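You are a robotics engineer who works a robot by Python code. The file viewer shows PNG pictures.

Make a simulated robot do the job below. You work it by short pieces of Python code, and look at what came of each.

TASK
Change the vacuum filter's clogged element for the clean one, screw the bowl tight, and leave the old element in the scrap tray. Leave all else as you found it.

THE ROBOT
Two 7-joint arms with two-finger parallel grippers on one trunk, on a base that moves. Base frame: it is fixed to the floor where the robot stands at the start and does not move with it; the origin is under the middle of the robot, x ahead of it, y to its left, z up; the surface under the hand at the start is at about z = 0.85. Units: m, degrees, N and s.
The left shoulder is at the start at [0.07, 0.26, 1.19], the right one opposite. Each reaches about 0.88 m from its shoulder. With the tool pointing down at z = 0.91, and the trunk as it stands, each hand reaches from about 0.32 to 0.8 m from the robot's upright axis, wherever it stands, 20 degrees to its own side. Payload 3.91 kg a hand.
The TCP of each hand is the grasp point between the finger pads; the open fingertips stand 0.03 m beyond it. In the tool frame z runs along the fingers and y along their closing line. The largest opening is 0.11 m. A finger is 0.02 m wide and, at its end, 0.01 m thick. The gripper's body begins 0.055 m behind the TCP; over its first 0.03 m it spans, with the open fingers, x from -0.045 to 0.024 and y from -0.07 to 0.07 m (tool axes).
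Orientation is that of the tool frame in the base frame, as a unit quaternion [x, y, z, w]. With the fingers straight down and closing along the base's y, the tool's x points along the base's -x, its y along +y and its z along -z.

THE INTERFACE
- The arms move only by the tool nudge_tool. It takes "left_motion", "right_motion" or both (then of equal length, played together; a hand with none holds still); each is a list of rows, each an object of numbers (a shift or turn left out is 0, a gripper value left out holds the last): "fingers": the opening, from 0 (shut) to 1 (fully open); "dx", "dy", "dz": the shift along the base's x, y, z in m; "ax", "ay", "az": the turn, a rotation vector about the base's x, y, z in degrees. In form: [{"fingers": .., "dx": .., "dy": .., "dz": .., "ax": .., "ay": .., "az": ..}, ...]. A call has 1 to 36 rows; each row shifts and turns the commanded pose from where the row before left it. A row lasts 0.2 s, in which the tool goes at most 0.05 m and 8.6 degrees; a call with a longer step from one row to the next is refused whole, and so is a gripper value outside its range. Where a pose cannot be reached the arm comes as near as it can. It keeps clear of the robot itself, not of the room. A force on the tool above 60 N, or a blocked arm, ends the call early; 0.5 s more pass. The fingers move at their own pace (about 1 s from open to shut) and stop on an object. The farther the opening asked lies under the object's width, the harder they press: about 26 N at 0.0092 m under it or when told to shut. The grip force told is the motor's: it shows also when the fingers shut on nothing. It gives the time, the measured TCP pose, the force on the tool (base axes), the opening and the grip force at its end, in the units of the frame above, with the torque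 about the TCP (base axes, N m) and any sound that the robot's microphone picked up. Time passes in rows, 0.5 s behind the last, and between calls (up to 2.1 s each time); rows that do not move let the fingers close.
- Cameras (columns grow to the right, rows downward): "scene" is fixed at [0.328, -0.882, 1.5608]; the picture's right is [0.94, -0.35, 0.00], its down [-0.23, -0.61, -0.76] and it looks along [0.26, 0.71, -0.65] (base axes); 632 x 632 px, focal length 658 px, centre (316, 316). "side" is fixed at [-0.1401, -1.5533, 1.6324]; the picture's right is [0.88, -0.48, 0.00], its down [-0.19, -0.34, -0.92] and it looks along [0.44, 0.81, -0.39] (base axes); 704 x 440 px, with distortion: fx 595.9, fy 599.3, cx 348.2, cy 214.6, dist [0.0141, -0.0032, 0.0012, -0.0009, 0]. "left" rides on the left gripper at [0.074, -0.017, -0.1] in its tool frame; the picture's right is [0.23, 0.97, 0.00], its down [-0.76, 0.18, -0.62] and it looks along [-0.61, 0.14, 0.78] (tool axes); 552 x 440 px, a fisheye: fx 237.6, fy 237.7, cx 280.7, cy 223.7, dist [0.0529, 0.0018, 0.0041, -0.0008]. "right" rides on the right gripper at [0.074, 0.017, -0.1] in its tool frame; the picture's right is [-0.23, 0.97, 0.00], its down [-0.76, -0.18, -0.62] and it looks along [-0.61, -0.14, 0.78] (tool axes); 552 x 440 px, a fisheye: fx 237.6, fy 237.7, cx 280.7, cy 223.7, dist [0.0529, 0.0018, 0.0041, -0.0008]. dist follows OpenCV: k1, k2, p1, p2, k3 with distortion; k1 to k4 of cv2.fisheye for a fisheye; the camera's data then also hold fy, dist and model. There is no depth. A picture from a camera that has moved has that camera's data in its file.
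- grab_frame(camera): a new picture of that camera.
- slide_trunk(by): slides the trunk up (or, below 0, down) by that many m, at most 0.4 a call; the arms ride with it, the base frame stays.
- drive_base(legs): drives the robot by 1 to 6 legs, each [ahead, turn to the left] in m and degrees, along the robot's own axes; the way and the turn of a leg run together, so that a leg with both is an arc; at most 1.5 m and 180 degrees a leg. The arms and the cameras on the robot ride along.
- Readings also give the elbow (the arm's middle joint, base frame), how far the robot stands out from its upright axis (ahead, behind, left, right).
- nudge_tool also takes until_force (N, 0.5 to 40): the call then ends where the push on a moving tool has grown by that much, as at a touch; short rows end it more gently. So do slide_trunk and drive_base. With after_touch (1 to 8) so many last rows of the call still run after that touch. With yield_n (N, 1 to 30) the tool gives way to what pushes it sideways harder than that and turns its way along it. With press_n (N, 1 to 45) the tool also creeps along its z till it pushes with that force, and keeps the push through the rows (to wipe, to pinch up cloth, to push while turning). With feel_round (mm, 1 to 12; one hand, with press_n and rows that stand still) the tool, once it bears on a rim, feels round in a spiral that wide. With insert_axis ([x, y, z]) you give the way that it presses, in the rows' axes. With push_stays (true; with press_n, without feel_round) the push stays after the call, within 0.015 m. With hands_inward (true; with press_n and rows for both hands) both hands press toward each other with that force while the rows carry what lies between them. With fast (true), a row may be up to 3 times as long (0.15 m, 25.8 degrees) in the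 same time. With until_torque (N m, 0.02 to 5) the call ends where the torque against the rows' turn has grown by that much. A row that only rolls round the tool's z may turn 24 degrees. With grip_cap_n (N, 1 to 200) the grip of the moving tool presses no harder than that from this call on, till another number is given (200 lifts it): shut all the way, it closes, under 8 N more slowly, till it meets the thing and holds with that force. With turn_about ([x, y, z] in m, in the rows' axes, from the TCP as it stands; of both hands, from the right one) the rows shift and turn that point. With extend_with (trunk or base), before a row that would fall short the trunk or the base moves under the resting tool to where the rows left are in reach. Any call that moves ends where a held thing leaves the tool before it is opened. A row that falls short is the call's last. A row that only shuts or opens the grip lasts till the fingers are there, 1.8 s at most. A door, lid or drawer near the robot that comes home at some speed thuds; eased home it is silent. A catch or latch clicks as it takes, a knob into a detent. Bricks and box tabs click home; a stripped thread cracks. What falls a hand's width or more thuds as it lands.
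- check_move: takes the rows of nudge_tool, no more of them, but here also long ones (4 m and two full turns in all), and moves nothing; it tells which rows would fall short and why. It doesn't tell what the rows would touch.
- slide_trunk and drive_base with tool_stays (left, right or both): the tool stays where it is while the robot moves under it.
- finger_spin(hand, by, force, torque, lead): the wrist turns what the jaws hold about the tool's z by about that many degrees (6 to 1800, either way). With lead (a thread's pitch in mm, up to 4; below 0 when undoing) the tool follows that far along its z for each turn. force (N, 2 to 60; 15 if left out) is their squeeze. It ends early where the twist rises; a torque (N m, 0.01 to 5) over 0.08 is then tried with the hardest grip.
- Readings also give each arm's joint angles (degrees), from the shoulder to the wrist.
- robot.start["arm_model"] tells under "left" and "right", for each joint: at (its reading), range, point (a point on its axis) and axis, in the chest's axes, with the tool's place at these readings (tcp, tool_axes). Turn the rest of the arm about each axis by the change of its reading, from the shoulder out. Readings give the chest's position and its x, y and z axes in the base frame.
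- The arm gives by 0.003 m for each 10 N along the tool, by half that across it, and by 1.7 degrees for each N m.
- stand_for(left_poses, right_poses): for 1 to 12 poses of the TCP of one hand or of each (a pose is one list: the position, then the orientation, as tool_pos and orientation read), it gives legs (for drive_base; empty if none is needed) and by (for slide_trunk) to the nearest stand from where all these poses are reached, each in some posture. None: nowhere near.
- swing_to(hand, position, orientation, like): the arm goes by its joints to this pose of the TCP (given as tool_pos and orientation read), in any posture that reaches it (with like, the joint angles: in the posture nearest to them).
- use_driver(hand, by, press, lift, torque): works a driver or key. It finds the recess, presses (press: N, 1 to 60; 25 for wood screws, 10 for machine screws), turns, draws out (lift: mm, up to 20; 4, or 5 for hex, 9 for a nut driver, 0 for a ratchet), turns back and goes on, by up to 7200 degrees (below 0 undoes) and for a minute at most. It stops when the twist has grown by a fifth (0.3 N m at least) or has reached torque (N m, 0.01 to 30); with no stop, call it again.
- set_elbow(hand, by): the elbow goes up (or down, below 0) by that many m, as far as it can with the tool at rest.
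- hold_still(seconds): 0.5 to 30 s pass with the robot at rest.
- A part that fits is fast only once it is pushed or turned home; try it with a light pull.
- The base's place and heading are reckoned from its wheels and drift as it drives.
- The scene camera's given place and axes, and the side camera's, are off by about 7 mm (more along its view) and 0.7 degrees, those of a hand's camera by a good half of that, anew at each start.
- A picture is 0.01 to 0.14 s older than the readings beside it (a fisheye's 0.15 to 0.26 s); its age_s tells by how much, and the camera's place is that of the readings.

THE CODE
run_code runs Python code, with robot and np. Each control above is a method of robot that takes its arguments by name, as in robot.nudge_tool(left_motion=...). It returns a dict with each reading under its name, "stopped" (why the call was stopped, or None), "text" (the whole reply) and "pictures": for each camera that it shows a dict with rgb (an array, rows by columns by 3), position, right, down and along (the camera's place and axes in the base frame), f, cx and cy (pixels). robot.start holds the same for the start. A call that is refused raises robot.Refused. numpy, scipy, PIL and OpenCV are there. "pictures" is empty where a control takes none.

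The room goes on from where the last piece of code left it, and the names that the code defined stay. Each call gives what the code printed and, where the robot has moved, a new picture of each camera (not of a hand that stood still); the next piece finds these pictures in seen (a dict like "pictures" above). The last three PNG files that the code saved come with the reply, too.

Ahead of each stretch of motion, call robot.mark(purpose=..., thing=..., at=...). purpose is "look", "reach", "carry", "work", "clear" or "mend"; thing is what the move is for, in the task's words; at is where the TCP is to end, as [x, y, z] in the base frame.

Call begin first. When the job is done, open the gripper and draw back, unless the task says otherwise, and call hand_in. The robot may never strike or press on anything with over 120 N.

Request:
begin()

```text
The code runs in /workdir/runs/start0.
time_s: 0.0
left_tool_pos: [0.6493, 0.1112, 0.9526]
left_orientation: [0.0, 1.0, 0.0, 0.001]
left_wrist_force: [-0.3, 0.5, -0.8]
left_moment: [-0.02, -0.03, 0.0]
left_width: 0.1101
left_finger_force: 0.1
left_joint angles: [97.8, 1.1, -105.8, 47.4, -83.6, 16.3, 136.1]
left_elbow: [0.4442, 0.2365, 1.2308]
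right_tool_pos: [0.341, -0.1849, 1.1594]
right_orientation: [0.0, 1.0, 0.0, 0.001]
right_wrist_force: [0.5, -0.2, 1.0]
right_moment: [0.02, -0.02, 0.0]
right_width: 0.1101
right_finger_force: 0.0
right_joint angles: [132.3, 32.1, -86.7, 136.6, -78.8, 42.9, -160.0]
right_elbow: [0.3207, -0.4379, 1.4189]
trunk travel left (down, up): [-0.7, 0.24]
robot x, y, heading: [0.0034, 0.0018, -0.3]
stands out: [0.703, 0.284, 0.324, 0.499]
chest position: [-0.0002, -0.0004, 1.1898]
chest axes: [[1.0, 0.0, -0.0002], [0.0, 1.0, 0.0001], [0.0002, -0.0001, 1.0]]
at 0 s; pictures: scene, right, left, side
```

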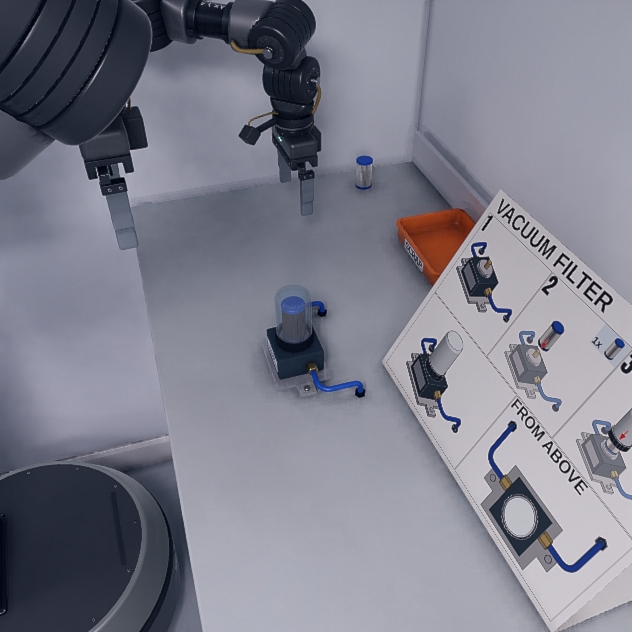

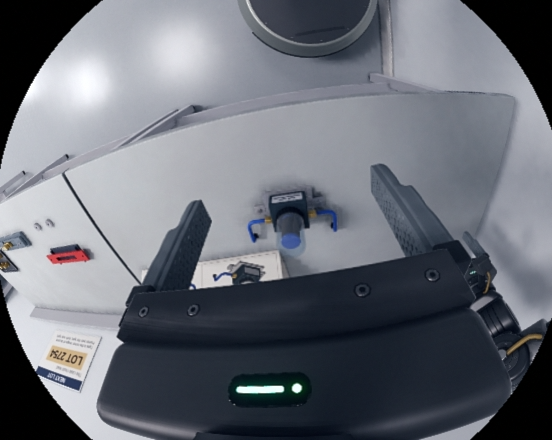

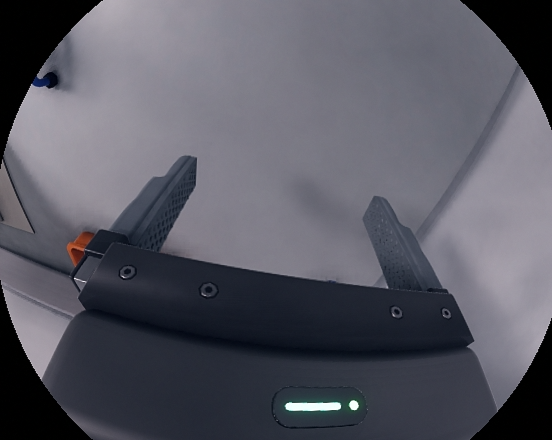

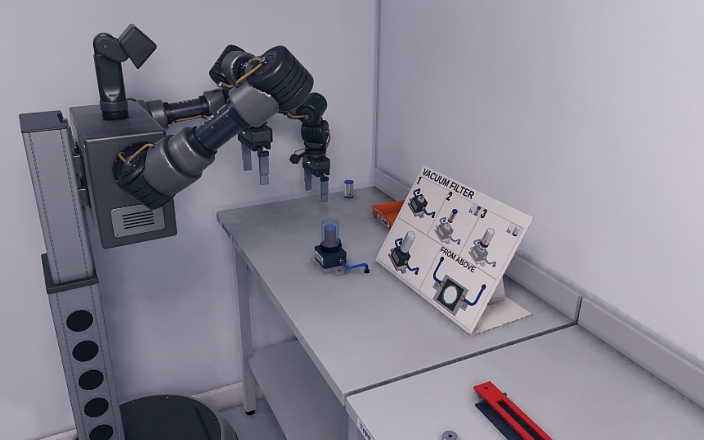

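```python
from PIL import Image
import cv2, json
S=robot.start
print(S.keys())
print(S['text'])
for k,v in S['pictures'].items():
    print(k,{a:b for a,b in v.items() if a!='rgb'})
print(S['arm_model'])
def crop(p,box,s,name):
    im=Image.fromarray(p['rgb'] if isinstance(p,dict) else p).crop(box)
    im=im.resize((im.width*s,im.height*s),Image.BICUBIC); im.save(name)
P=S['pictures']
crop(P['scene'],(240,260,390,410),6,'a.png')
crop(P['scene'],(380,180,632,632),3,'b.png')
crop(P['scene'],(330,130,510,310),5,'c.png')
```

```text
dict_keys(['stopped', 'text', 'time_s', 'left_tool_pos', 'left_orientation', 'left_wrist_force', 'left_moment', 'left_width', 'left_finger_force', 'left_joint angles', 'left_elbow', 'right_tool_pos', 'right_orientation', 'right_wrist_force', 'right_moment', 'right_width', 'right_finger_force', 'right_joint angles', 'right_elbow', 'trunk travel left (down, up)', 'robot x, y, heading', 'stands out', 'chest position', 'chest axes', 'pictures', 'arm_model'])
time_s: 0.0
left_tool_pos: [0.6493, 0.1112, 0.9526]
left_orientation: [0.0, 1.0, 0.0, 0.001]
left_wrist_force: [-0.3, 0.5, -0.8]
left_moment: [-0.02, -0.03, 0.0]
left_width: 0.1101
left_finger_force: 0.1
left_joint angles: [97.8, 1.1, -105.8, 47.4, -83.6, 16.3, 136.1]
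left_elbow: [0.4442, 0.2365, 1.2308]
right_tool_pos: [0.341, -0.1849, 1.1594]
right_orientation: [0.0, 1.0, 0.0, 0.001]
right_wrist_force: [0.5, -0.2, 1.0]
right_moment: [0.02, -0.02, 0.0]
right_width: 0.1101
right_finger_force: 0.0
right_joint angles: [132.3, 32.1, -86.7, 136.6, -78.8, 42.9, -160.0]
right_elbow: [0.3207, -0.4379, 1.4189]
trunk travel left (down, up): [-0.7, 0.24]
robot x, y, heading: [0.0034, 0.0018, -0.3]
stands out: [0.703, 0.284, 0.324, 0.499]
chest position: [-0.0002, -0.0004, 1.1898]
chest axes: [[1.0, 0.0, -0.0002], [0.0, 1.0, 0.0001], [0.0002, -0.0001, 1.0]]
scene {'position': array([ 0.328 , -0.882 ,  1.5608]), 'right': array([ 0.9385, -0.3454,  0.    ]), 'down': array([-0.2256, -0.6129, -0.7573]), 'along': array([ 0.2615,  0.7107, -0.6531]), 'f': 657.9, 'cx': 316.0, 'cy': 316.0, 'age_s': 0.123}
right {'position': array([ 0.2665, -0.167 ,  1.2605]), 'right': array([0.2269, 0.9739, 0.0042]), 'down': array([ 0.7595, -0.1797,  0.6252]), 'along': array([ 0.6096, -0.1386, -0.7806]), 'f': 237.6, 'cx': 280.7, 'cy': 223.7, 'fy': 237.7, 'dist': array([ 0.0529,  0.0018,  0.0041, -0.0008]), 'model': 'fisheye', 'age_s': 0.177}
left {'position': array([0.5773, 0.0941, 1.0531]), 'right': array([-2.253e-01,  9.743e-01, -3.000e-04]), 'down': array([0.7611, 0.1762, 0.6243]), 'along': array([ 0.6082,  0.1403, -0.7812]), 'f': 237.6, 'cx': 280.7, 'cy': 223.7, 'fy': 237.7, 'dist': array([ 0.0529,  0.0018,  0.0041, -0.0008]), 'model': 'fisheye', 'age_s': 0.245}
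side {'position': array([-0.1401, -1.5533,  1.6324]), 'right': array([ 0.8762, -0.482 ,  0.    ]), 'down': array([-0.1872, -0.3402, -0.9215]), 'along': array([ 0.4442,  0.8074, -0.3883]), 'f': 595.9, 'cx': 348.2, 'cy': 214.6, 'fy': 599.3, 'dist': array([ 0.0141, -0.0032,  0.0012, -0.0009,  0.    ]), 'model': 'radial', 'age_s': 0.121}
{'left': {'at': [97.82, 1.13, -105.83, 47.37, -83.65, 16.3, 136.07], 'range': [[-66.0, 170.0], [-23.0, 147.0], [-147.0, 147.0], [2.0, 144.0], [-84.0, 84.0], [-115.0, 115.0], [-172.0, 172.0]], 'point': [[0.0698, 0.1879, 0.0001], [0.0698, 0.2602, 0.0001], [0.1822, 0.2625, 0.0155], [0.4463, 0.2379, 0.0433], [0.633, 0.0974, 0.0277], [0.6487, 0.1124, -0.0467], [0.6488, 0.1124, -0.1017]], 'axis': [[0.0, -1.0, 0.0001], [-0.1362, 0.0001, 0.9907], [-0.9905, -0.0197, -0.1361], [0.1257, 0.2726, -0.9539], [-0.6909, -0.6659, -0.2813], [-0.6936, 0.7203, -0.0015], [-0.0015, 0.0007, 1.0]], 'slides': [False, False, False, False, False, False, False], 'tcp': [0.649, 0.1123, -0.2367], 'tool_axes': [[-1.0, 0.0001, -0.0015], [0.0001, 1.0, -0.0007], [0.0015, -0.0007, -1.0]]}, 'right': {'at': [132.31, 32.07, -86.72, 136.59, -78.83, 42.85, -159.96], 'range': [[-66.0, 170.0], [-23.0, 147.0], [-147.0, 147.0], [2.0, 144.0], [-84.0, 84.0], [-115.0, 115.0], [-172.0, 172.0]], 'point': [[0.0698, -0.1877, 0.0001], [0.0698, -0.2601, 0.0001], [0.1409, -0.3203, 0.0649], [0.3178, -0.4347, 0.2284], [0.2899, -0.2025, 0.217], [0.3395, -0.1843, 0.1603], [0.3396, -0.1842, 0.1053]], 'axis': [[0.0, -1.0, 0.0001], [0.6732, -0.0001, -0.7394], [0.6266, -0.5309, 0.5705], [-0.6946, -0.0485, 0.7177], [0.6873, 0.2497, 0.6821], [-0.3428, 0.9394, 0.0016], [0.002, 0.0024, -1.0]], 'slides': [False, False, False, False, False, False, False], 'tcp': [0.3399, -0.1839, -0.0297], 'tool_axes': [[-1.0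, -0.0002, -0.002], [-0.0002, 1.0, 0.0024], [0.002, 0.0024, -1.0]]}}
at 0 s; pictures: a.png, b.png, c.png
```

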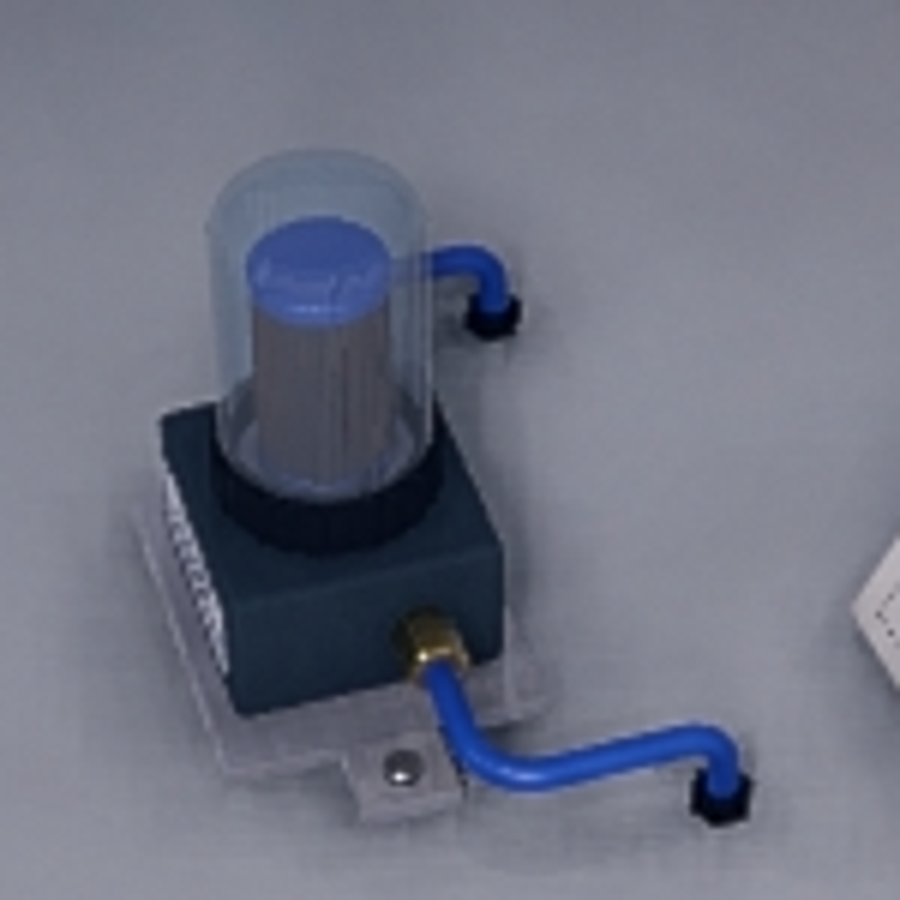

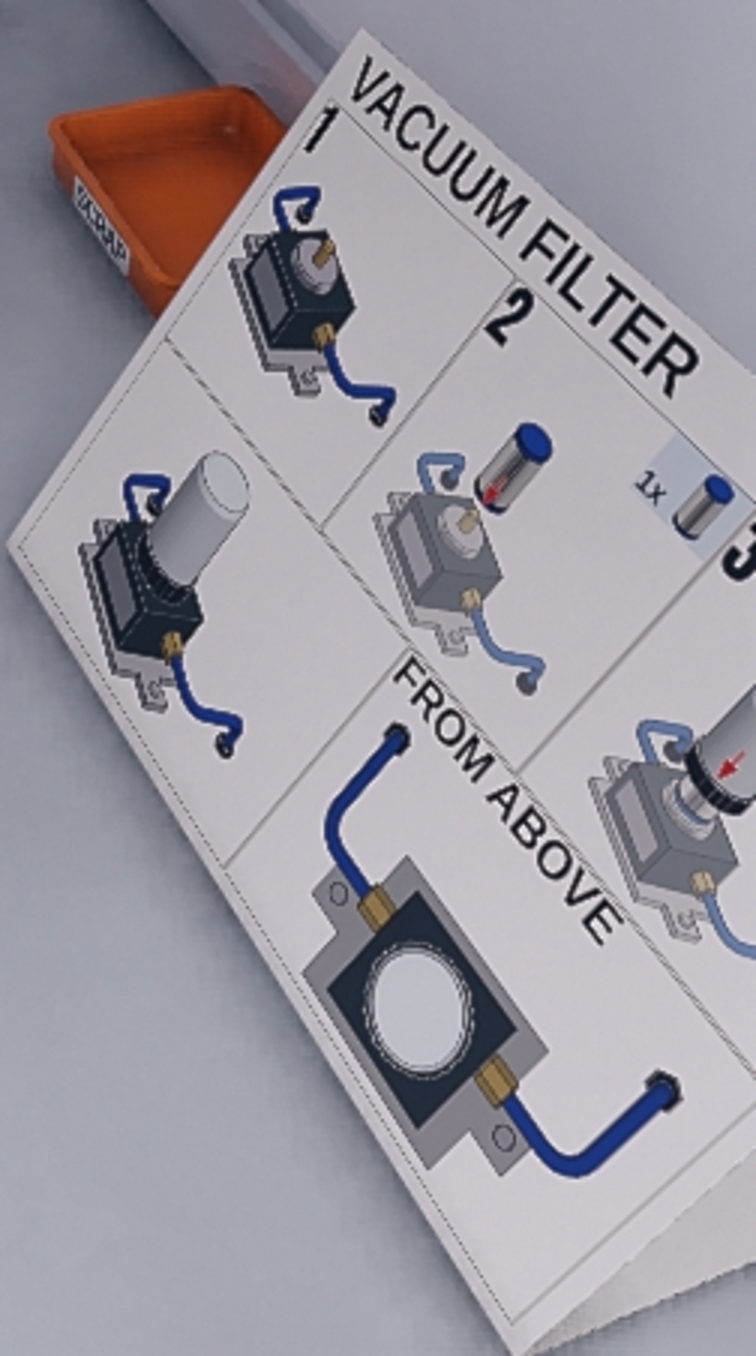

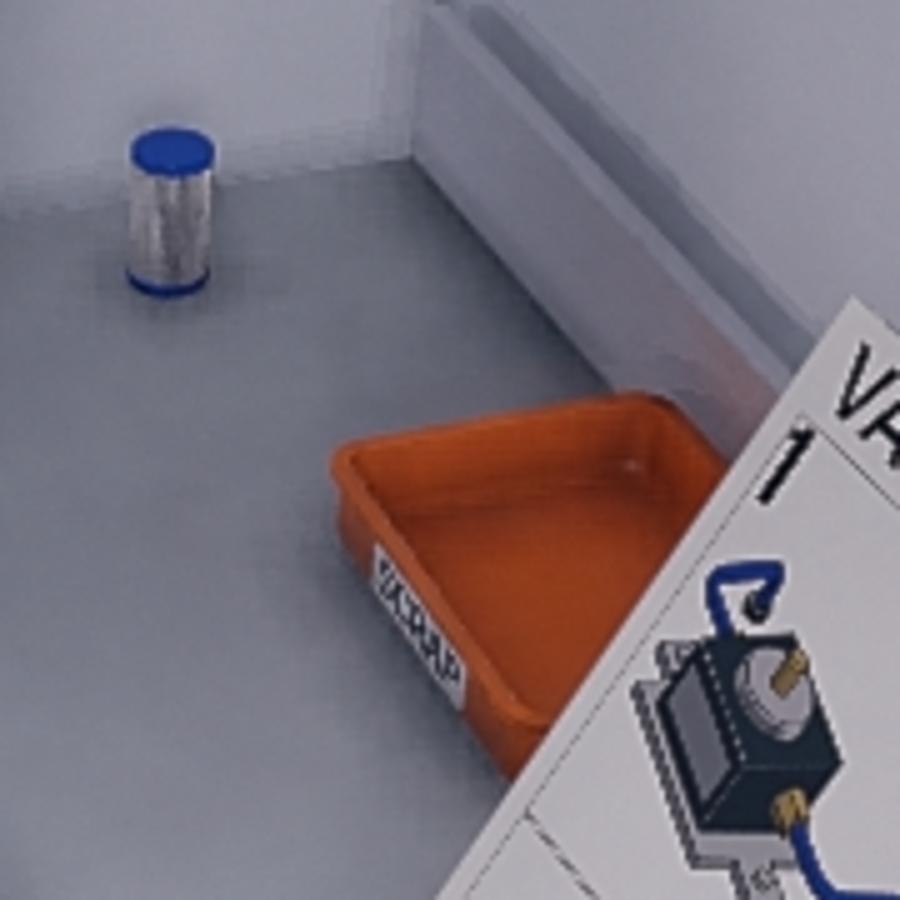

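```python
crop(P['side'],(290,160,420,290),7,'a.png')
crop(P['side'],(370,155,545,345),5,'b.png')
crop(P['right'],(230,170,360,290),7,'c.png')
```

```text
at 0 s; pictures: a.png, b.png, c.png
```

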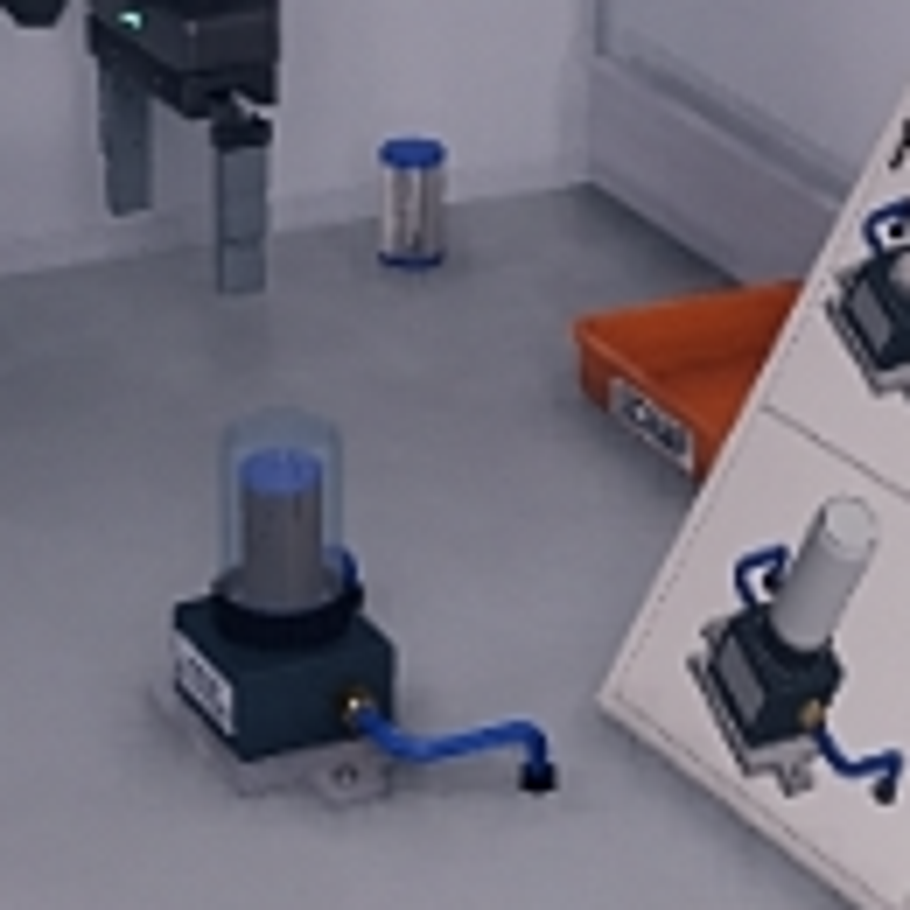

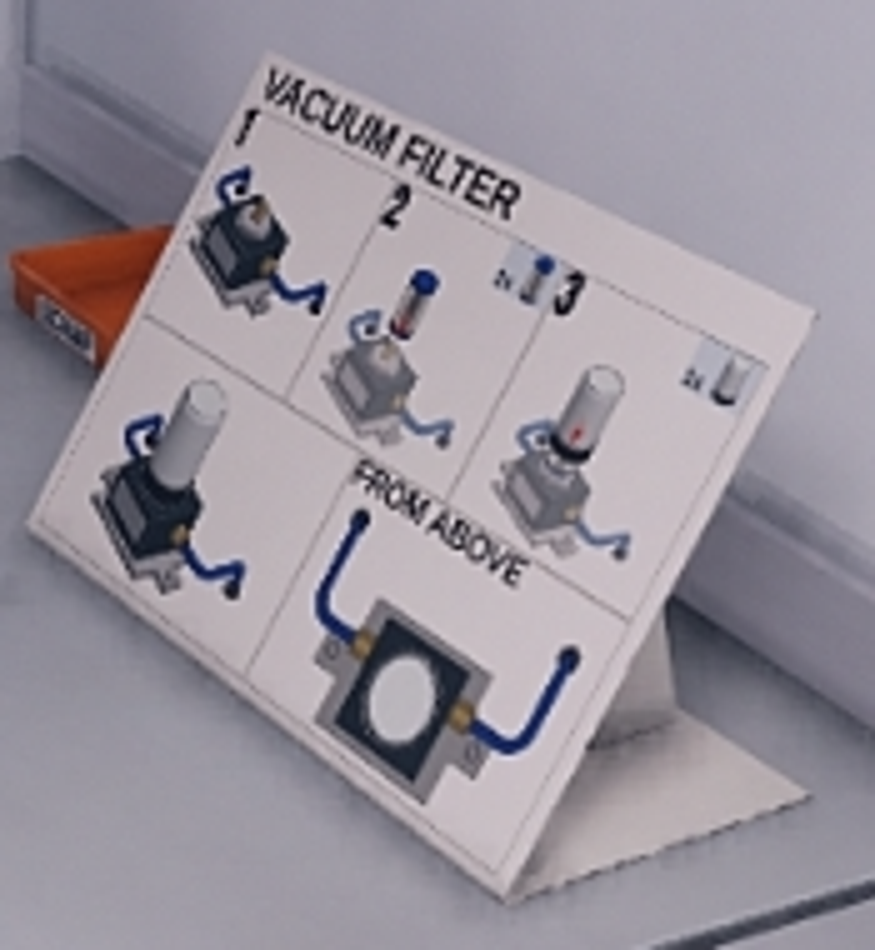

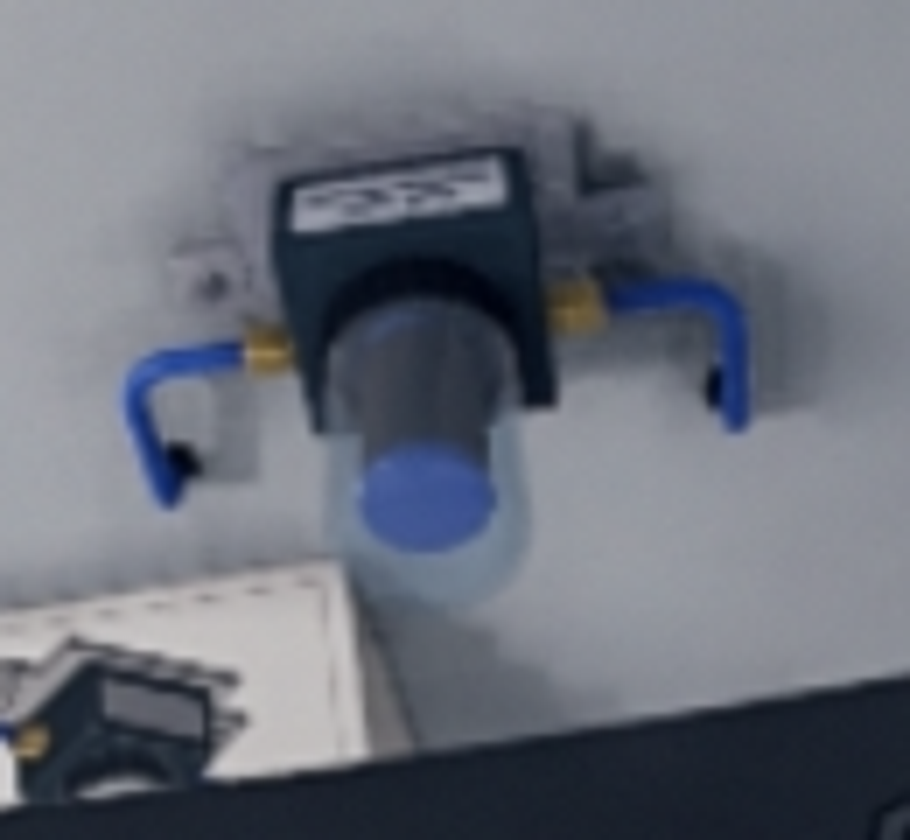

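```python
from scipy.spatial.transform import Rotation as Rot
from scipy.optimize import least_squares
def Kof(p): return np.array([[p['f'],0,p['cx']],[0,p.get('fy',p['f']),p['cy']],[0,0,1.]])
def Rof(p):
    M=np.array([p['right'],p['down'],p['along']],float)
    U,_,Vt=np.linalg.svd(M); return U@Vt
def ray(p,uv):
    uv=np.array(uv,float).reshape(-1,1,2); K=Kof(p)
    if p.get('model')=='fisheye': n=cv2.fisheye.undistortPoints(uv,K,np.array(p['dist'],float))
    elif 'dist' in p: n=cv2.undistortPoints(uv,K,np.array(p['dist'],float))
    else: n=cv2.undistortPoints(uv,K,None)
    n=n.reshape(-1,2); d=np.c_[n,np.ones(len(n))]@Rof(p)
    d/=np.linalg.norm(d,axis=1)[:,None]
    return d[0] if len(d)==1 else d
def proj(p,X):
    X=np.array(X,float).reshape(-1,3); c=(X-np.array(p['position']))@Rof(p).T; K=Kof(p)
    if p.get('model')=='fisheye':
        r=np.hypot(c[:,0],c[:,1]); th=np.arctan2(r,c[:,2]); k=p['dist']
        td=th*(1+k[0]*th**2+k[1]*th**4+k[2]*th**6+k[3]*th**8)
        uv=np.c_[K[0,0]*td*c[:,0]/np.maximum(r,1e-12)+K[0,2],K[1,1]*td*c[:,1]/np.maximum(r,1e-12)+K[1,2]]
    else:
        uv=cv2.projectPoints(c.reshape(-1,1,3),np.zeros(3),np.zeros(3),K,np.array(p['dist'],float) if 'dist' in p else None)[0].reshape(-1,2)
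    return uv[0] if len(uv)==1 else uv
def onz(p,uv,z):
    d=ray(p,uv); o=np.array(p['position']); return o+d*(z-o[2])/d[2]
def tri(obs):
    A=np.zeros((3,3));b=np.zeros(3)
    for p,uv in obs:
        d=ray(p,uv);M=np.eye(3)-np.outer(d,d);A+=M;b+=M@np.array(p['position'])
    X=np.linalg.solve(A,b)
    return X,[np.round(proj(p,X)-np.array(uv),1) for p,uv in obs]
def px(box0,s,u,v): return (box0[0]+(u+.5)/s-.5, box0[1]+(v+.5)/s-.5)
np.set_printoptions(precision=4,suppress=True)
sc,sd,rt=P['scene'],P['side'],P['right']
A=lambda u,v:px((240,260),6,u,v); B=lambda u,v:px((290,160),7,u,v); C=lambda u,v:px((230,170),7,u,v); D=lambda u,v:px((330,130),5,u,v)
print('old top',tri([(sc,A(319,268)),(sd,B(281,470)),(rt,C(428,497))]))
print('old top',tri([(sc,A(319,268)),(rt,C(428,497))]))
print('old top',tri([(sc,A(319,268)),(sd,B(281,470))]))
print('bolt',tri([(sc,A(402,767)),(sd,B(345,774)),(rt,C(212,282))]))
print('hose foot',tri([(sc,A(720,800)),(sd,B(538,777)),(rt,C(180,462))]))
print('corner top near-left',tri([(sc,A(232,602)),(sd,B(240,685)),(rt,C(283,243))]))
print('corner top far-left',tri([(sc,A(162,417)),(sd,B(176,606)),(rt,C(527,207))]))
print('corner top near-right',tri([(sc,A(503,545)),(sd,B(394,651)),(rt,C(316,432))]))
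print('new top',tri([(sc,D(173,149)),(sd,B(412,152))]))
print('new bot',tri([(sc,D(168,275)),(sd,B(411,256))]))
for z in(.85,): 
    print('new bot',onz(sc,D(168,275),z),onz(sd,B(411,256),z))
print('tray corner',tri([(sc,D(335,458)),(sd,B(574,325))]))
for uv in [D(335,458),D(650,395),D(525,728)]: print(onz(sc,uv,0.885))
print('card BL',tri([(sc,(382,362)),(sd,B(598,703))]))
E=lambda u,v:px((370,155),5,u,v)
print('card TL',tri([(sc,(501,189.5)),(sd,E(268,52))]))
print('card BR',tri([(sc,(553,632)),(sd,E(508,903))]))
print('wall corner',tri([(sc,D(413,157)),(sd,B(588,183))]))
print('left finger tips',proj(sc,[0.6493,0.1112-.06,0.9226]),proj(sc,[0.6493,0.1112+.06,0.9226]))
```

```text
old top (array([ 0.54  , -0.2093,  0.966 ]), [array([-0.6,  4.9]), array([-0.3, -1.3]), array([1.5, 1.5])])
old top (array([ 0.538 , -0.2094,  0.9704]), [array([-2. ,  2.8]), array([1.3, 2.5])])
old top (array([ 0.551 , -0.1847,  0.951 ]), [array([1.5, 0.8]), array([-0.8, -0.3])])
bolt (array([ 0.5367, -0.27  ,  0.8601]), [array([-1.3,  4. ]), array([ 0. , -1.2]), array([1.2, 1. ])])
hose foot (array([ 0.6063, -0.3018,  0.8554]), [array([-1.3,  3.6]), array([ 0.2, -1.1]), array([1. , 0.8])])
corner top near-left (array([ 0.5061, -0.2387,  0.8943]), [array([-0.8,  5.3]), array([-0.2, -1.8]), array([1.6, 1.1])])
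corner top far-left (array([ 0.5088, -0.1736,  0.8985]), [array([-0.7,  4.7]), array([-0.6, -1.2]), array([1.6, 2. ])])
corner top near-right (array([ 0.5717, -0.2455,  0.8963]), [array([-1.3,  5.8]), array([-0.1, -1.7]), array([1.7, 1.4])])
new top (array([0.8953, 0.3359, 0.8646]), [array([1.9, 1.1]), array([-1.1, -0.5])])
new bot (array([0.892 , 0.3293, 0.8061]), [array([1.4, 0.7]), array([-0.9, -0.4])])
new bot [0.8576 0.2629 0.85  ] [0.8383 0.2245 0.85  ]
tray corner (array([0.8651, 0.1076, 0.8482]), [array([0.9, 0.3]), array([-0.5, -0.1])])
[0.8361 0.0581 0.885 ]
[0.9703 0.0566 0.885 ]
[ 0.8238 -0.1167  0.885 ]
card BL (array([ 0.6771, -0.231 ,  0.8352]), [array([-0.2, -0.1]), array([0.1, 0. ])])
card TL (array([ 0.8583, -0.1981,  1.0866]), [array([-0.9, -0. ]), array([ 0.4, -0. ])])
card BR (array([ 0.6711, -0.6746,  0.8439]), [array([-3.4, -0.4]), array([ 1.5, -0.2])])
wall corner (array([1.0695, 0.4327, 0.7835]), [array([1.1, 0.4]), array([-0.6, -0.2])])
left finger tips [304.2696 224.9277] [283.2453 192.4142]
at 0 s; pictures: none, as the robot has not moved
```

```python
def cropm(p,box,s,name,pts=(),gamma=1.0):
    im=Image.fromarray(p['rgb'] if isinstance(p,dict) else p).crop(box)
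    im=np.array(im.resize((im.width*s,im.height*s),Image.BICUBIC))
    if gamma!=1: im=(255*(im/255.)**gamma).astype(np.uint8)
    for uv in pts:
        u=(uv[0]+.5-box[0])*s-.5; v=(uv[1]+.5-box[1])*s-.5
        cv2.circle(im,(int(round(u)),int(round(v))),2,(255,0,0),-1)
    Image.fromarray(im).save(name)
def tips(r,h):
    R=Rot.from_quat(r[h+'_orientation']).as_matrix(); t=np.array(r[h+'_tool_pos']); w=r[h+'_width']/2
    return np.array([t+R@np.array([x,s*(w+d),0.03]) for s in(-1,1) for d in (0,.01) for x in(-.01,.01)])
cropm(sc,(260,150,340,230),11,'a.png',proj(sc,tips(S,'left')),0.7)
cropm(sc,(80,170,160,260),10,'b.png',proj(sc,tips(S,'right')),0.7)
cropm(sd,(230,135,340,215),9,'c.png',np.r_[proj(sd,tips(S,'right')),proj(sd,tips(S,'left'))],0.7)
print(proj(sc,tips(S,'left')),proj(sc,tips(S,'right')),proj(sd,tips(S,'left')),proj(sd,tips(S,'right')))
```

```text
[[308.6778 222.4151]
 [298.0455 224.562 ]
 [310.5867 225.3101]
 [299.8977 227.4832]
 [289.0978 192.7199]
 [279.0527 194.6074]
 [287.4404 190.2062]
 [277.4454 192.0725]] [[139.0763 252.3055]
 [121.1173 255.9011]
 [140.4534 257.1627]
 [122.3297 260.8278]
 [125.4884 204.3779]
 [109.1626 207.3239]
 [124.3812 200.4728]
 [108.1892 203.3688]] [[324.9489 201.2122]
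 [319.4053 202.3298]
 [326.3459 202.2166]
 [320.7854 203.3436]
 [310.3055 190.6845]
 [304.9412 191.7062]
 [309.0389 189.7741]
 [303.6904 190.7876]] [[266.1982 184.0058]
 [258.5625 185.3679]
 [267.7084 185.2285]
 [260.0399 186.6056]
 [250.5982 171.3779]
 [243.3071 172.5893]
 [249.2684 170.3015]
 [242.0072 171.5006]]
at 0 s; pictures: a.png, b.png, c.png
```

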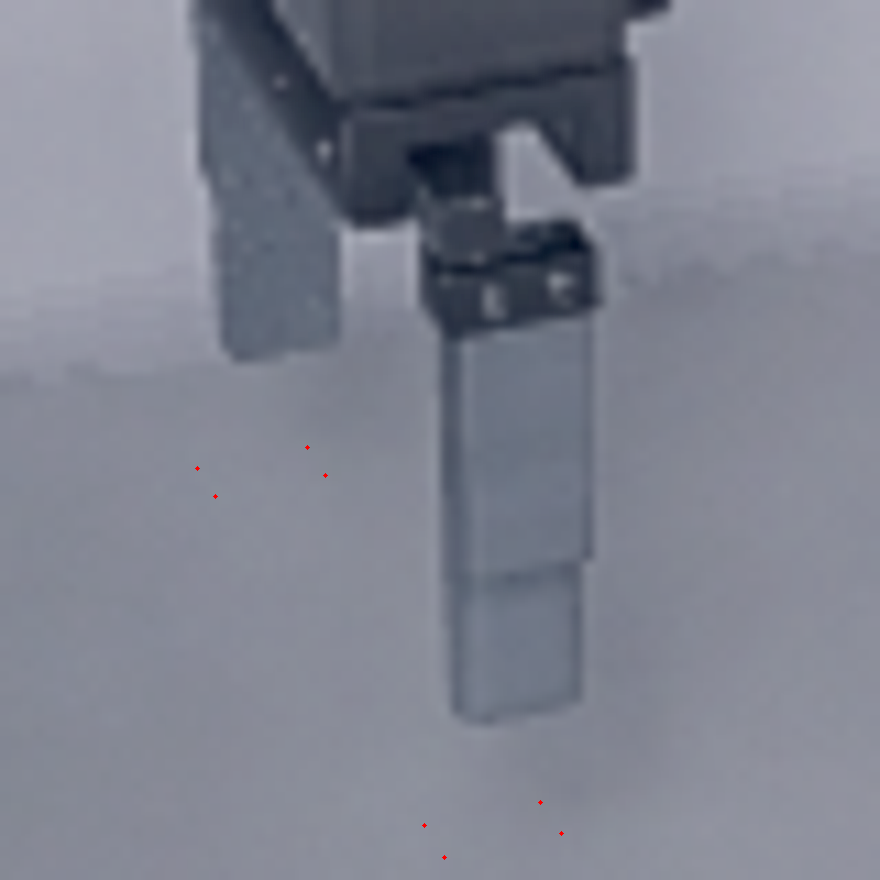

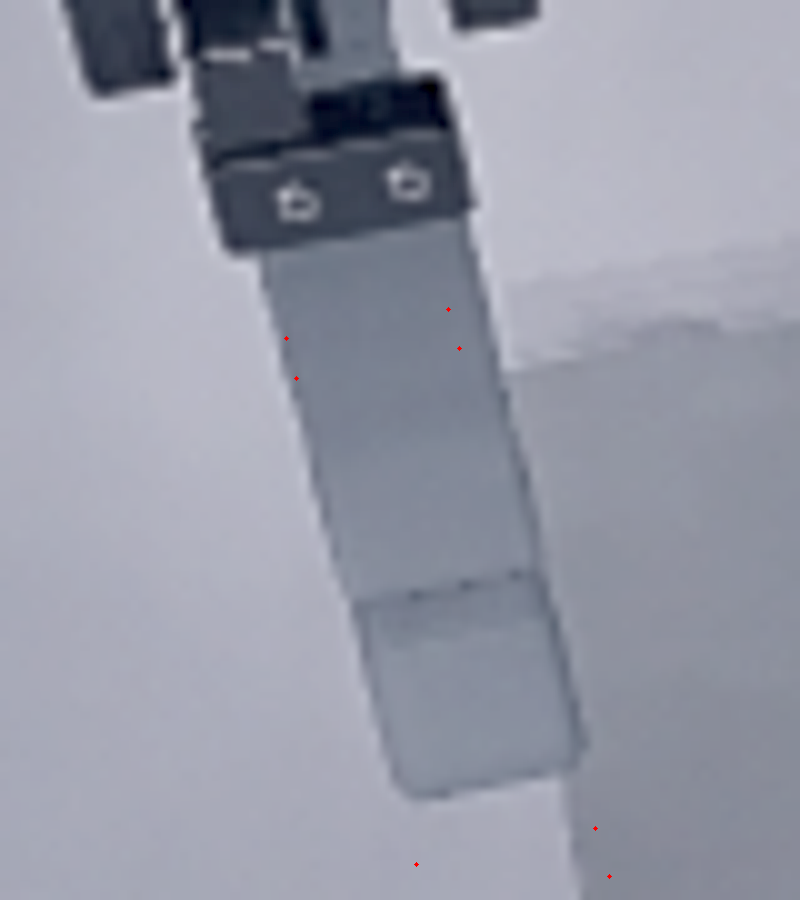

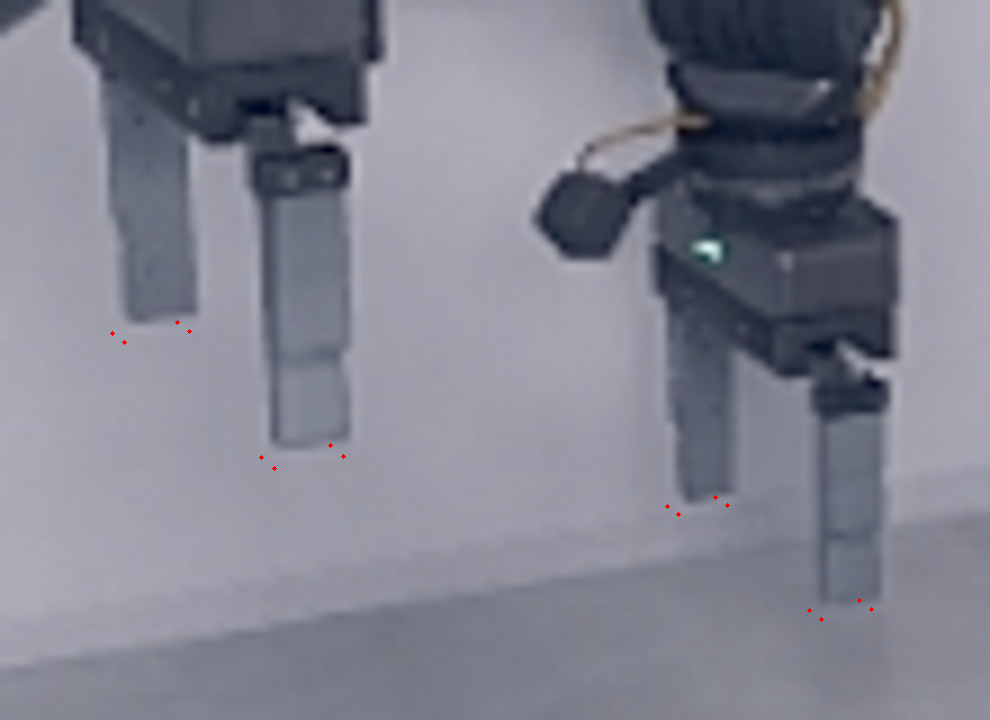

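```python
lf=P['left']
cropm(rt,(150,140,430,270),4,'a.png',proj(rt,tips(S,'right')),0.7)
cropm(lf,(140,130,420,260),4,'b.png',proj(lf,tips(S,'left')),0.7)
cropm(lf,(0,40,140,300),4,'c.png',(),0.7)
print(proj(rt,tips(S,'right')),proj(lf,tips(S,'left')))
```

```text
[[206.8277 217.2012]
 [195.2034 193.9268]
 [194.6904 219.8066]
 [182.5948 197.1692]
 [364.5948 186.3498]
 [363.345  158.561 ]
 [378.963  183.8169]
 [378.7177 156.0458]] [[194.8517 183.8968]
 [196.0006 155.5772]
 [180.3373 181.4101]
 [180.4754 153.1264]
 [354.6612 214.7341]
 [366.3229 190.9769]
 [366.9401 217.3671]
 [379.0775 194.2673]]
at 0 s; pictures: a.png, b.png, c.png
```

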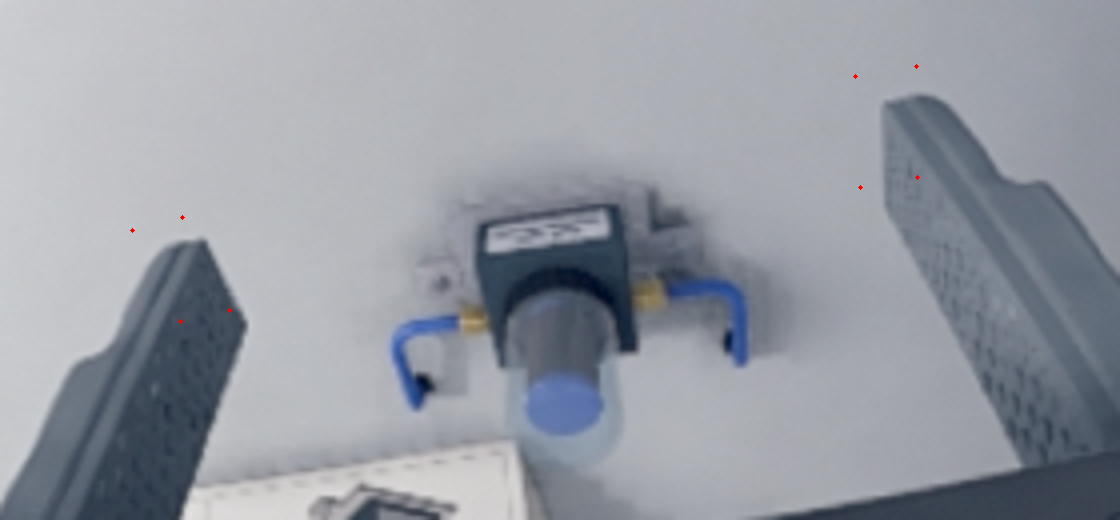

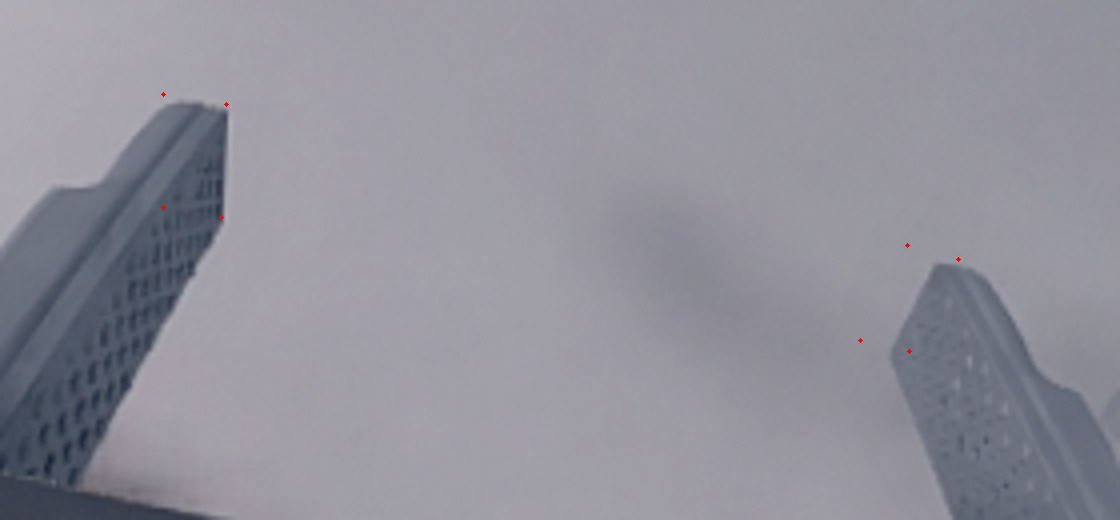

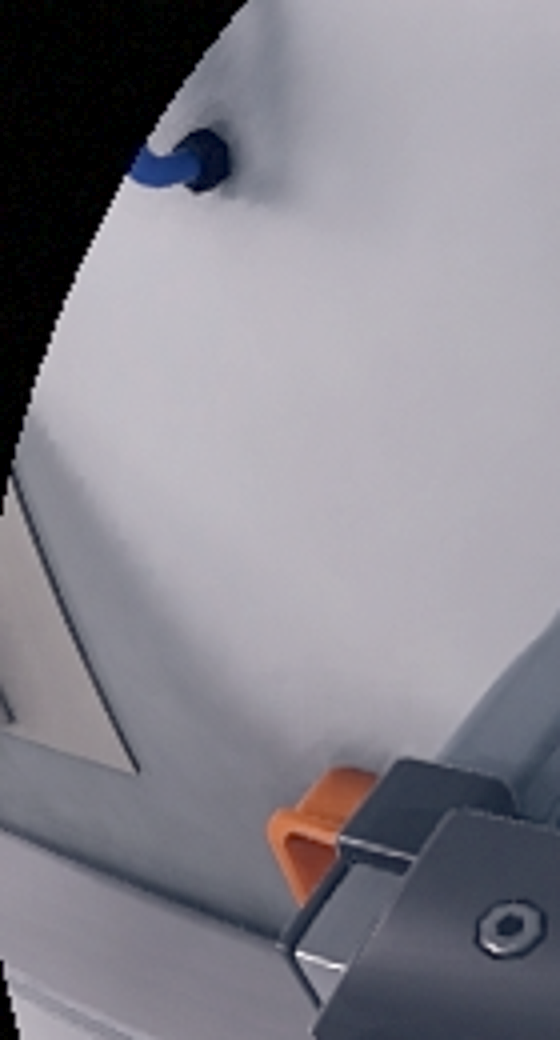

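```python
def corr(p,c):
    q=dict(p); R=Rof(p); R2=Rot.from_rotvec(c[3:6]).as_matrix()@R
    q['position']=np.array(p['position'])+R.T@c[:3]; q['right'],q['down'],q['along']=R2; return q
def tp(r,h,v): return np.array(r[h+'_tool_pos'])+Rot.from_quat(r[h+'_orientation']).as_matrix()@np.array(v,float)
known=[] # cam name, pic, X, uv, sigma
F1=lambda u,v:px((260,150),11,u,v);F2=lambda u,v:px((80,170),10,u,v);F3=lambda u,v:px((230,135),9,u,v)
F4=lambda u,v:px((150,140),4,u,v);F5=lambda u,v:px((140,130),4,u,v);F6=lambda u,v:px((0,40),4,u,v)
known+=[('scene',sc,tp(S,'left',[0,-.063,.03]),F1(521,713),1),('scene',sc,tp(S,'left',[0,.055,.03]),F1(287,355),1),('scene',sc,tp(S,'right',[0,-.063,.03]),F2(495,784),1.5)]
known+=[('side',sd,tp(S,'right',[0,.055,.03]),F3(163,319),.7),('side',sd,tp(S,'right',[0,-.063,.03]),F3(313,443),.7),('side',sd,tp(S,'left',[0,.055,.03]),F3(710,499),.7),('side',sd,tp(S,'left',[0,-.063,.03]),F3(852,601),.7)]
known+=[('right',rt,tp(S,'right',[-.01,-.055,.03]),F4(247,323),1.5),('right',rt,tp(S,'right',[.01,-.055,.03]),F4(205,238),1.5),('right',rt,tp(S,'right',[-.01,.055,.03]),F4(884,203),1.5),('right',rt,tp(S,'right',[.01,.055,.03]),F4(883,103),1.5)]
known+=[('left',lf,tp(S,'left',[-.01,-.055,.03]),F5(223,222),1.5),('left',lf,tp(S,'left',[.01,-.055,.03]),F5(229,110),1.5),('left',lf,tp(S,'left',[-.01,.055,.03]),F5(891,355),1.5),('left',lf,tp(S,'left',[.01,.055,.03]),F5(937,263),1.5)]
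feat={
'oldtop':[('scene',sc,A(319,268)),('side',sd,B(281,470)),('right',rt,C(428,497))],
'bolt':[('scene',sc,A(402,767)),('side',sd,B(345,774)),('right',rt,C(212,282))],
'foot1':[('scene',sc,A(720,800)),('side',sd,B(538,777)),('right',rt,C(180,462))],
'foot2':[('scene',sc,A(493,315)),('right',rt,C(722,388)),('left',lf,F6(203,159))],
'c1':[('scene',sc,A(232,602)),('side',sd,B(240,685)),('right',rt,C(283,243))],
'c2':[('scene',sc,A(162,417)),('side',sd,B(176,606)),('right',rt,C(527,207))],
'c3':[('scene',sc,A(503,545)),('side',sd,B(394,651)),('right',rt,C(316,432))],
'newtop':[('scene',sc,D(173,149)),('side',sd,B(412,152))],
'newbot':[('scene',sc,D(168,277)),('side',sd,B(411,257))],
'tray1':[('scene',sc,D(335,458)),('side',sd,B(574,325))],
'cardBL':[('scene',sc,(382,362)),('side',sd,B(598,703)),('right',rt,C(343,560))],
'cardTL':[('scene',sc,(501,189.5)),('side',sd,E(268,52))],
'wall':[('scene',sc,D(413,157)),('side',sd,B(588,183))],
}
zprior={'newbot':(0.85,.003),'wall':(0.85,.004),'cardBL':(0.852,.004),'foot1':(0.854,.004),'foot2':(0.854,.004)}
cams=['scene','side','right','left']
def bundle():
    names=list(feat); X0=[tri([(p,uv) for _,p,uv in feat[n]])[0] for n in names]
    def res(x):
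        c={k:x[6*i:6*i+6] for i,k in enumerate(cams)}; r=[]
        for k in cams:
            f=1 if k in('scene','side') else .55
            r+=list(c[k][:3]/(np.array([.005,.005,.009])*f))+list(c[k][3:]/(np.radians(.55)*f))
        for k,p,X,uv,s in known: r+=list((proj(corr(p,c[k]),X)-uv)/s)
        for i,n in enumerate(names):
            X=x[24+3*i:27+3*i]
            for k,p,uv in feat[n]: r+=list((proj(corr(p,c[k]),X)-uv)/.6)
            if n in zprior: r.append((X[2]-zprior[n][0])/zprior[n][1])
        return np.array(r)
    s=least_squares(res,np.r_[np.zeros(24),np.ravel(X0)],x_scale=.01,loss='soft_l1')
    cov=np.linalg.inv(s.jac.T@s.jac); sg=np.sqrt(np.diag(cov))
    CC={k:s.x[6*i:6*i+6] for i,k in enumerate(cams)}
    XX={n:s.x[24+3*i:27+3*i] for i,n in enumerate(names)}
    for k in cams: print(k,CC[k][:3]*1000,np.degrees(CC[k][3:]))
    for i,n in enumerate(names): print(n,XX[n],'+-',sg[24+3*i:27+3*i]*1000,[np.round(proj(corr(p,CC[k]),XX[n])-uv,1).tolist() for k,p,uv in feat[n]])
    print([np.round(proj(corr(p,CC[k]),X)-uv,1).tolist() for k,p,X,uv,s_ in known])
    return CC,XX
CC,XX=bundle()
```

```text
scene [ 1.1177 -0.0454 11.5268] [ 0.9306  0.2719 -0.1873]
side [ 0.1153  2.8716 -0.6196] [0.0163 0.069  0.2982]
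right [-4.2294 -2.8785  0.358 ] [-0.0081 -0.1497  0.0254]
left [-2.3364 -2.2663  5.7135] [-0.0863  0.1737  0.331 ]
oldtop [ 0.5362 -0.2143  0.9606] +- [1.2599 1.4247 1.4376] [[0.0, -0.0], [-0.1, 0.0], [-0.0, -0.0]]
bolt [ 0.533  -0.2752  0.8548] +- [1.5459 1.7681 1.9666] [[-0.1, -0.2], [0.1, 0.3], [-0.1, 0.0]]
foot1 [ 0.6016 -0.3072  0.851 ] +- [1.8587 2.2096 2.2242] [[0.1, -0.7], [0.0, 0.4], [-0.5, -0.2]]
foot2 [ 0.6111 -0.1282  0.8517] +- [1.2646 1.5764 1.4829] [[0.0, 0.1], [0.4, -0.3], [-0.2, 0.1]]
c1 [ 0.5024 -0.2436  0.8898] +- [1.3816 1.6613 1.9689] [[-0.0, 0.6], [-0.2, -0.6], [0.2, 0.2]]
c2 [ 0.5051 -0.1784  0.8924] +- [1.375  1.6804 1.8834] [[-0.1, 0.1], [-0.5, 0.3], [0.1, 0.7]]
c3 [ 0.5677 -0.2503  0.8918] +- [1.5622 1.9154 2.1755] [[-0.2, 0.8], [-0.0, -0.5], [0.4, 0.4]]
newtop [0.8335 0.2218 0.9053] +- [ 7.0984 14.344   7.7032] [[0.0, 0.0], [-0.1, -0.0]]
newbot [0.8314 0.2167 0.8498] +- [3.1785 5.8211 2.8248] [[-0.1, 0.0], [0.1, -0.0]]
tray1 [0.8142 0.0252 0.8836] +- [5.6153 9.7374 6.5398] [[0.1, 0.0], [-0.1, -0.0]]
cardBL [ 0.6557 -0.2644  0.8523] +- [1.8894 2.056  2.0228] [[0.0, -0.2], [0.3, -0.0], [-0.2, -0.5]]
cardTL [ 0.809  -0.2587  1.1093] +- [7.4578 9.3913 5.8134] [[0.0, 0.0], [-0.0, 0.0]]
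wall [0.9718 0.2731 0.849 ] +- [4.886  8.0744 3.8958] [[-0.0, 0.1], [0.1, -0.3]]
[[-0.0, -0.3], [0.2, -0.2], [1.0, -0.9], [0.3, 0.2], [0.1, 0.1], [0.0, -0.0], [-0.2, 0.0], [0.4, 0.9], [-0.5, -1.1], [-0.4, 0.5], [-0.8, -1.9], [0.7, 0.7], [0.6, -0.8], [-1.2, 0.2], [-0.1, -1.1]]
at 0 s; pictures: none, as the robot has not moved
```

```python
def cp(name,p): return corr(p,CC[name])
scc,sdc,rtc,lfc=cp('scene',sc),cp('side',sd),cp('right',rt),cp('left',lf)
def circ(c,r,z,n=48): a=np.linspace(0,2*np.pi,n,endpoint=False); return np.c_[c[0]+r*np.cos(a),c[1]+r*np.sin(a),np.full(n,z)]
ax=XX['oldtop'][:2]
M=np.r_[circ(ax,.0165,.9606),circ(ax,.0255,.974),circ(ax,.028,.905),circ(ax,.028,.893)]
cropm(sc,(255,275,335,365),10,'a.png',proj(scc,M),.6)
cropm(sd,(305,210,355,270),15,'b.png',proj(sdc,M),.6)
cropm(rt,(255,180,325,270),10,'c.png',proj(rtc,M),.6)
print('baseboard',onz(scc,(100,457),0),onz(scc,(165,448),0),onz(rtc,(382,50),0),onz(sdc,(200,413),0))
print('table far edge',onz(scc,(137,205),.85),onz(scc,(300,180),.85),onz(sdc,(217,211),.85), onz(scc,(200,630),.85))
for uv in [D(335,458),D(650,395),D(525,728)]: print(onz(scc,uv,0.8836))
print(onz(lfc,F6(275,820),.8836), onz(lfc,F6(138,772),.85))
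```

```text
baseboard [0.1343 0.4117 0.    ] [0.3151 0.3783 0.    ] [0.2945 0.3419 0.    ] [0.2481 0.3575 0.    ]
table far edge [0.3807 0.3042 0.85  ] [0.7157 0.2816 0.85  ] [0.3695 0.3048 0.85  ] [ 0.316  -0.5534  0.85  ]
[0.8141 0.0253 0.8836]
[0.9423 0.0221 0.8836]
[ 0.8042 -0.1408  0.8836]
[ 0.8026 -0.1338  0.8836] [ 0.8442 -0.2587  0.85  ]
at 0 s; pictures: a.png, b.png, c.png
```

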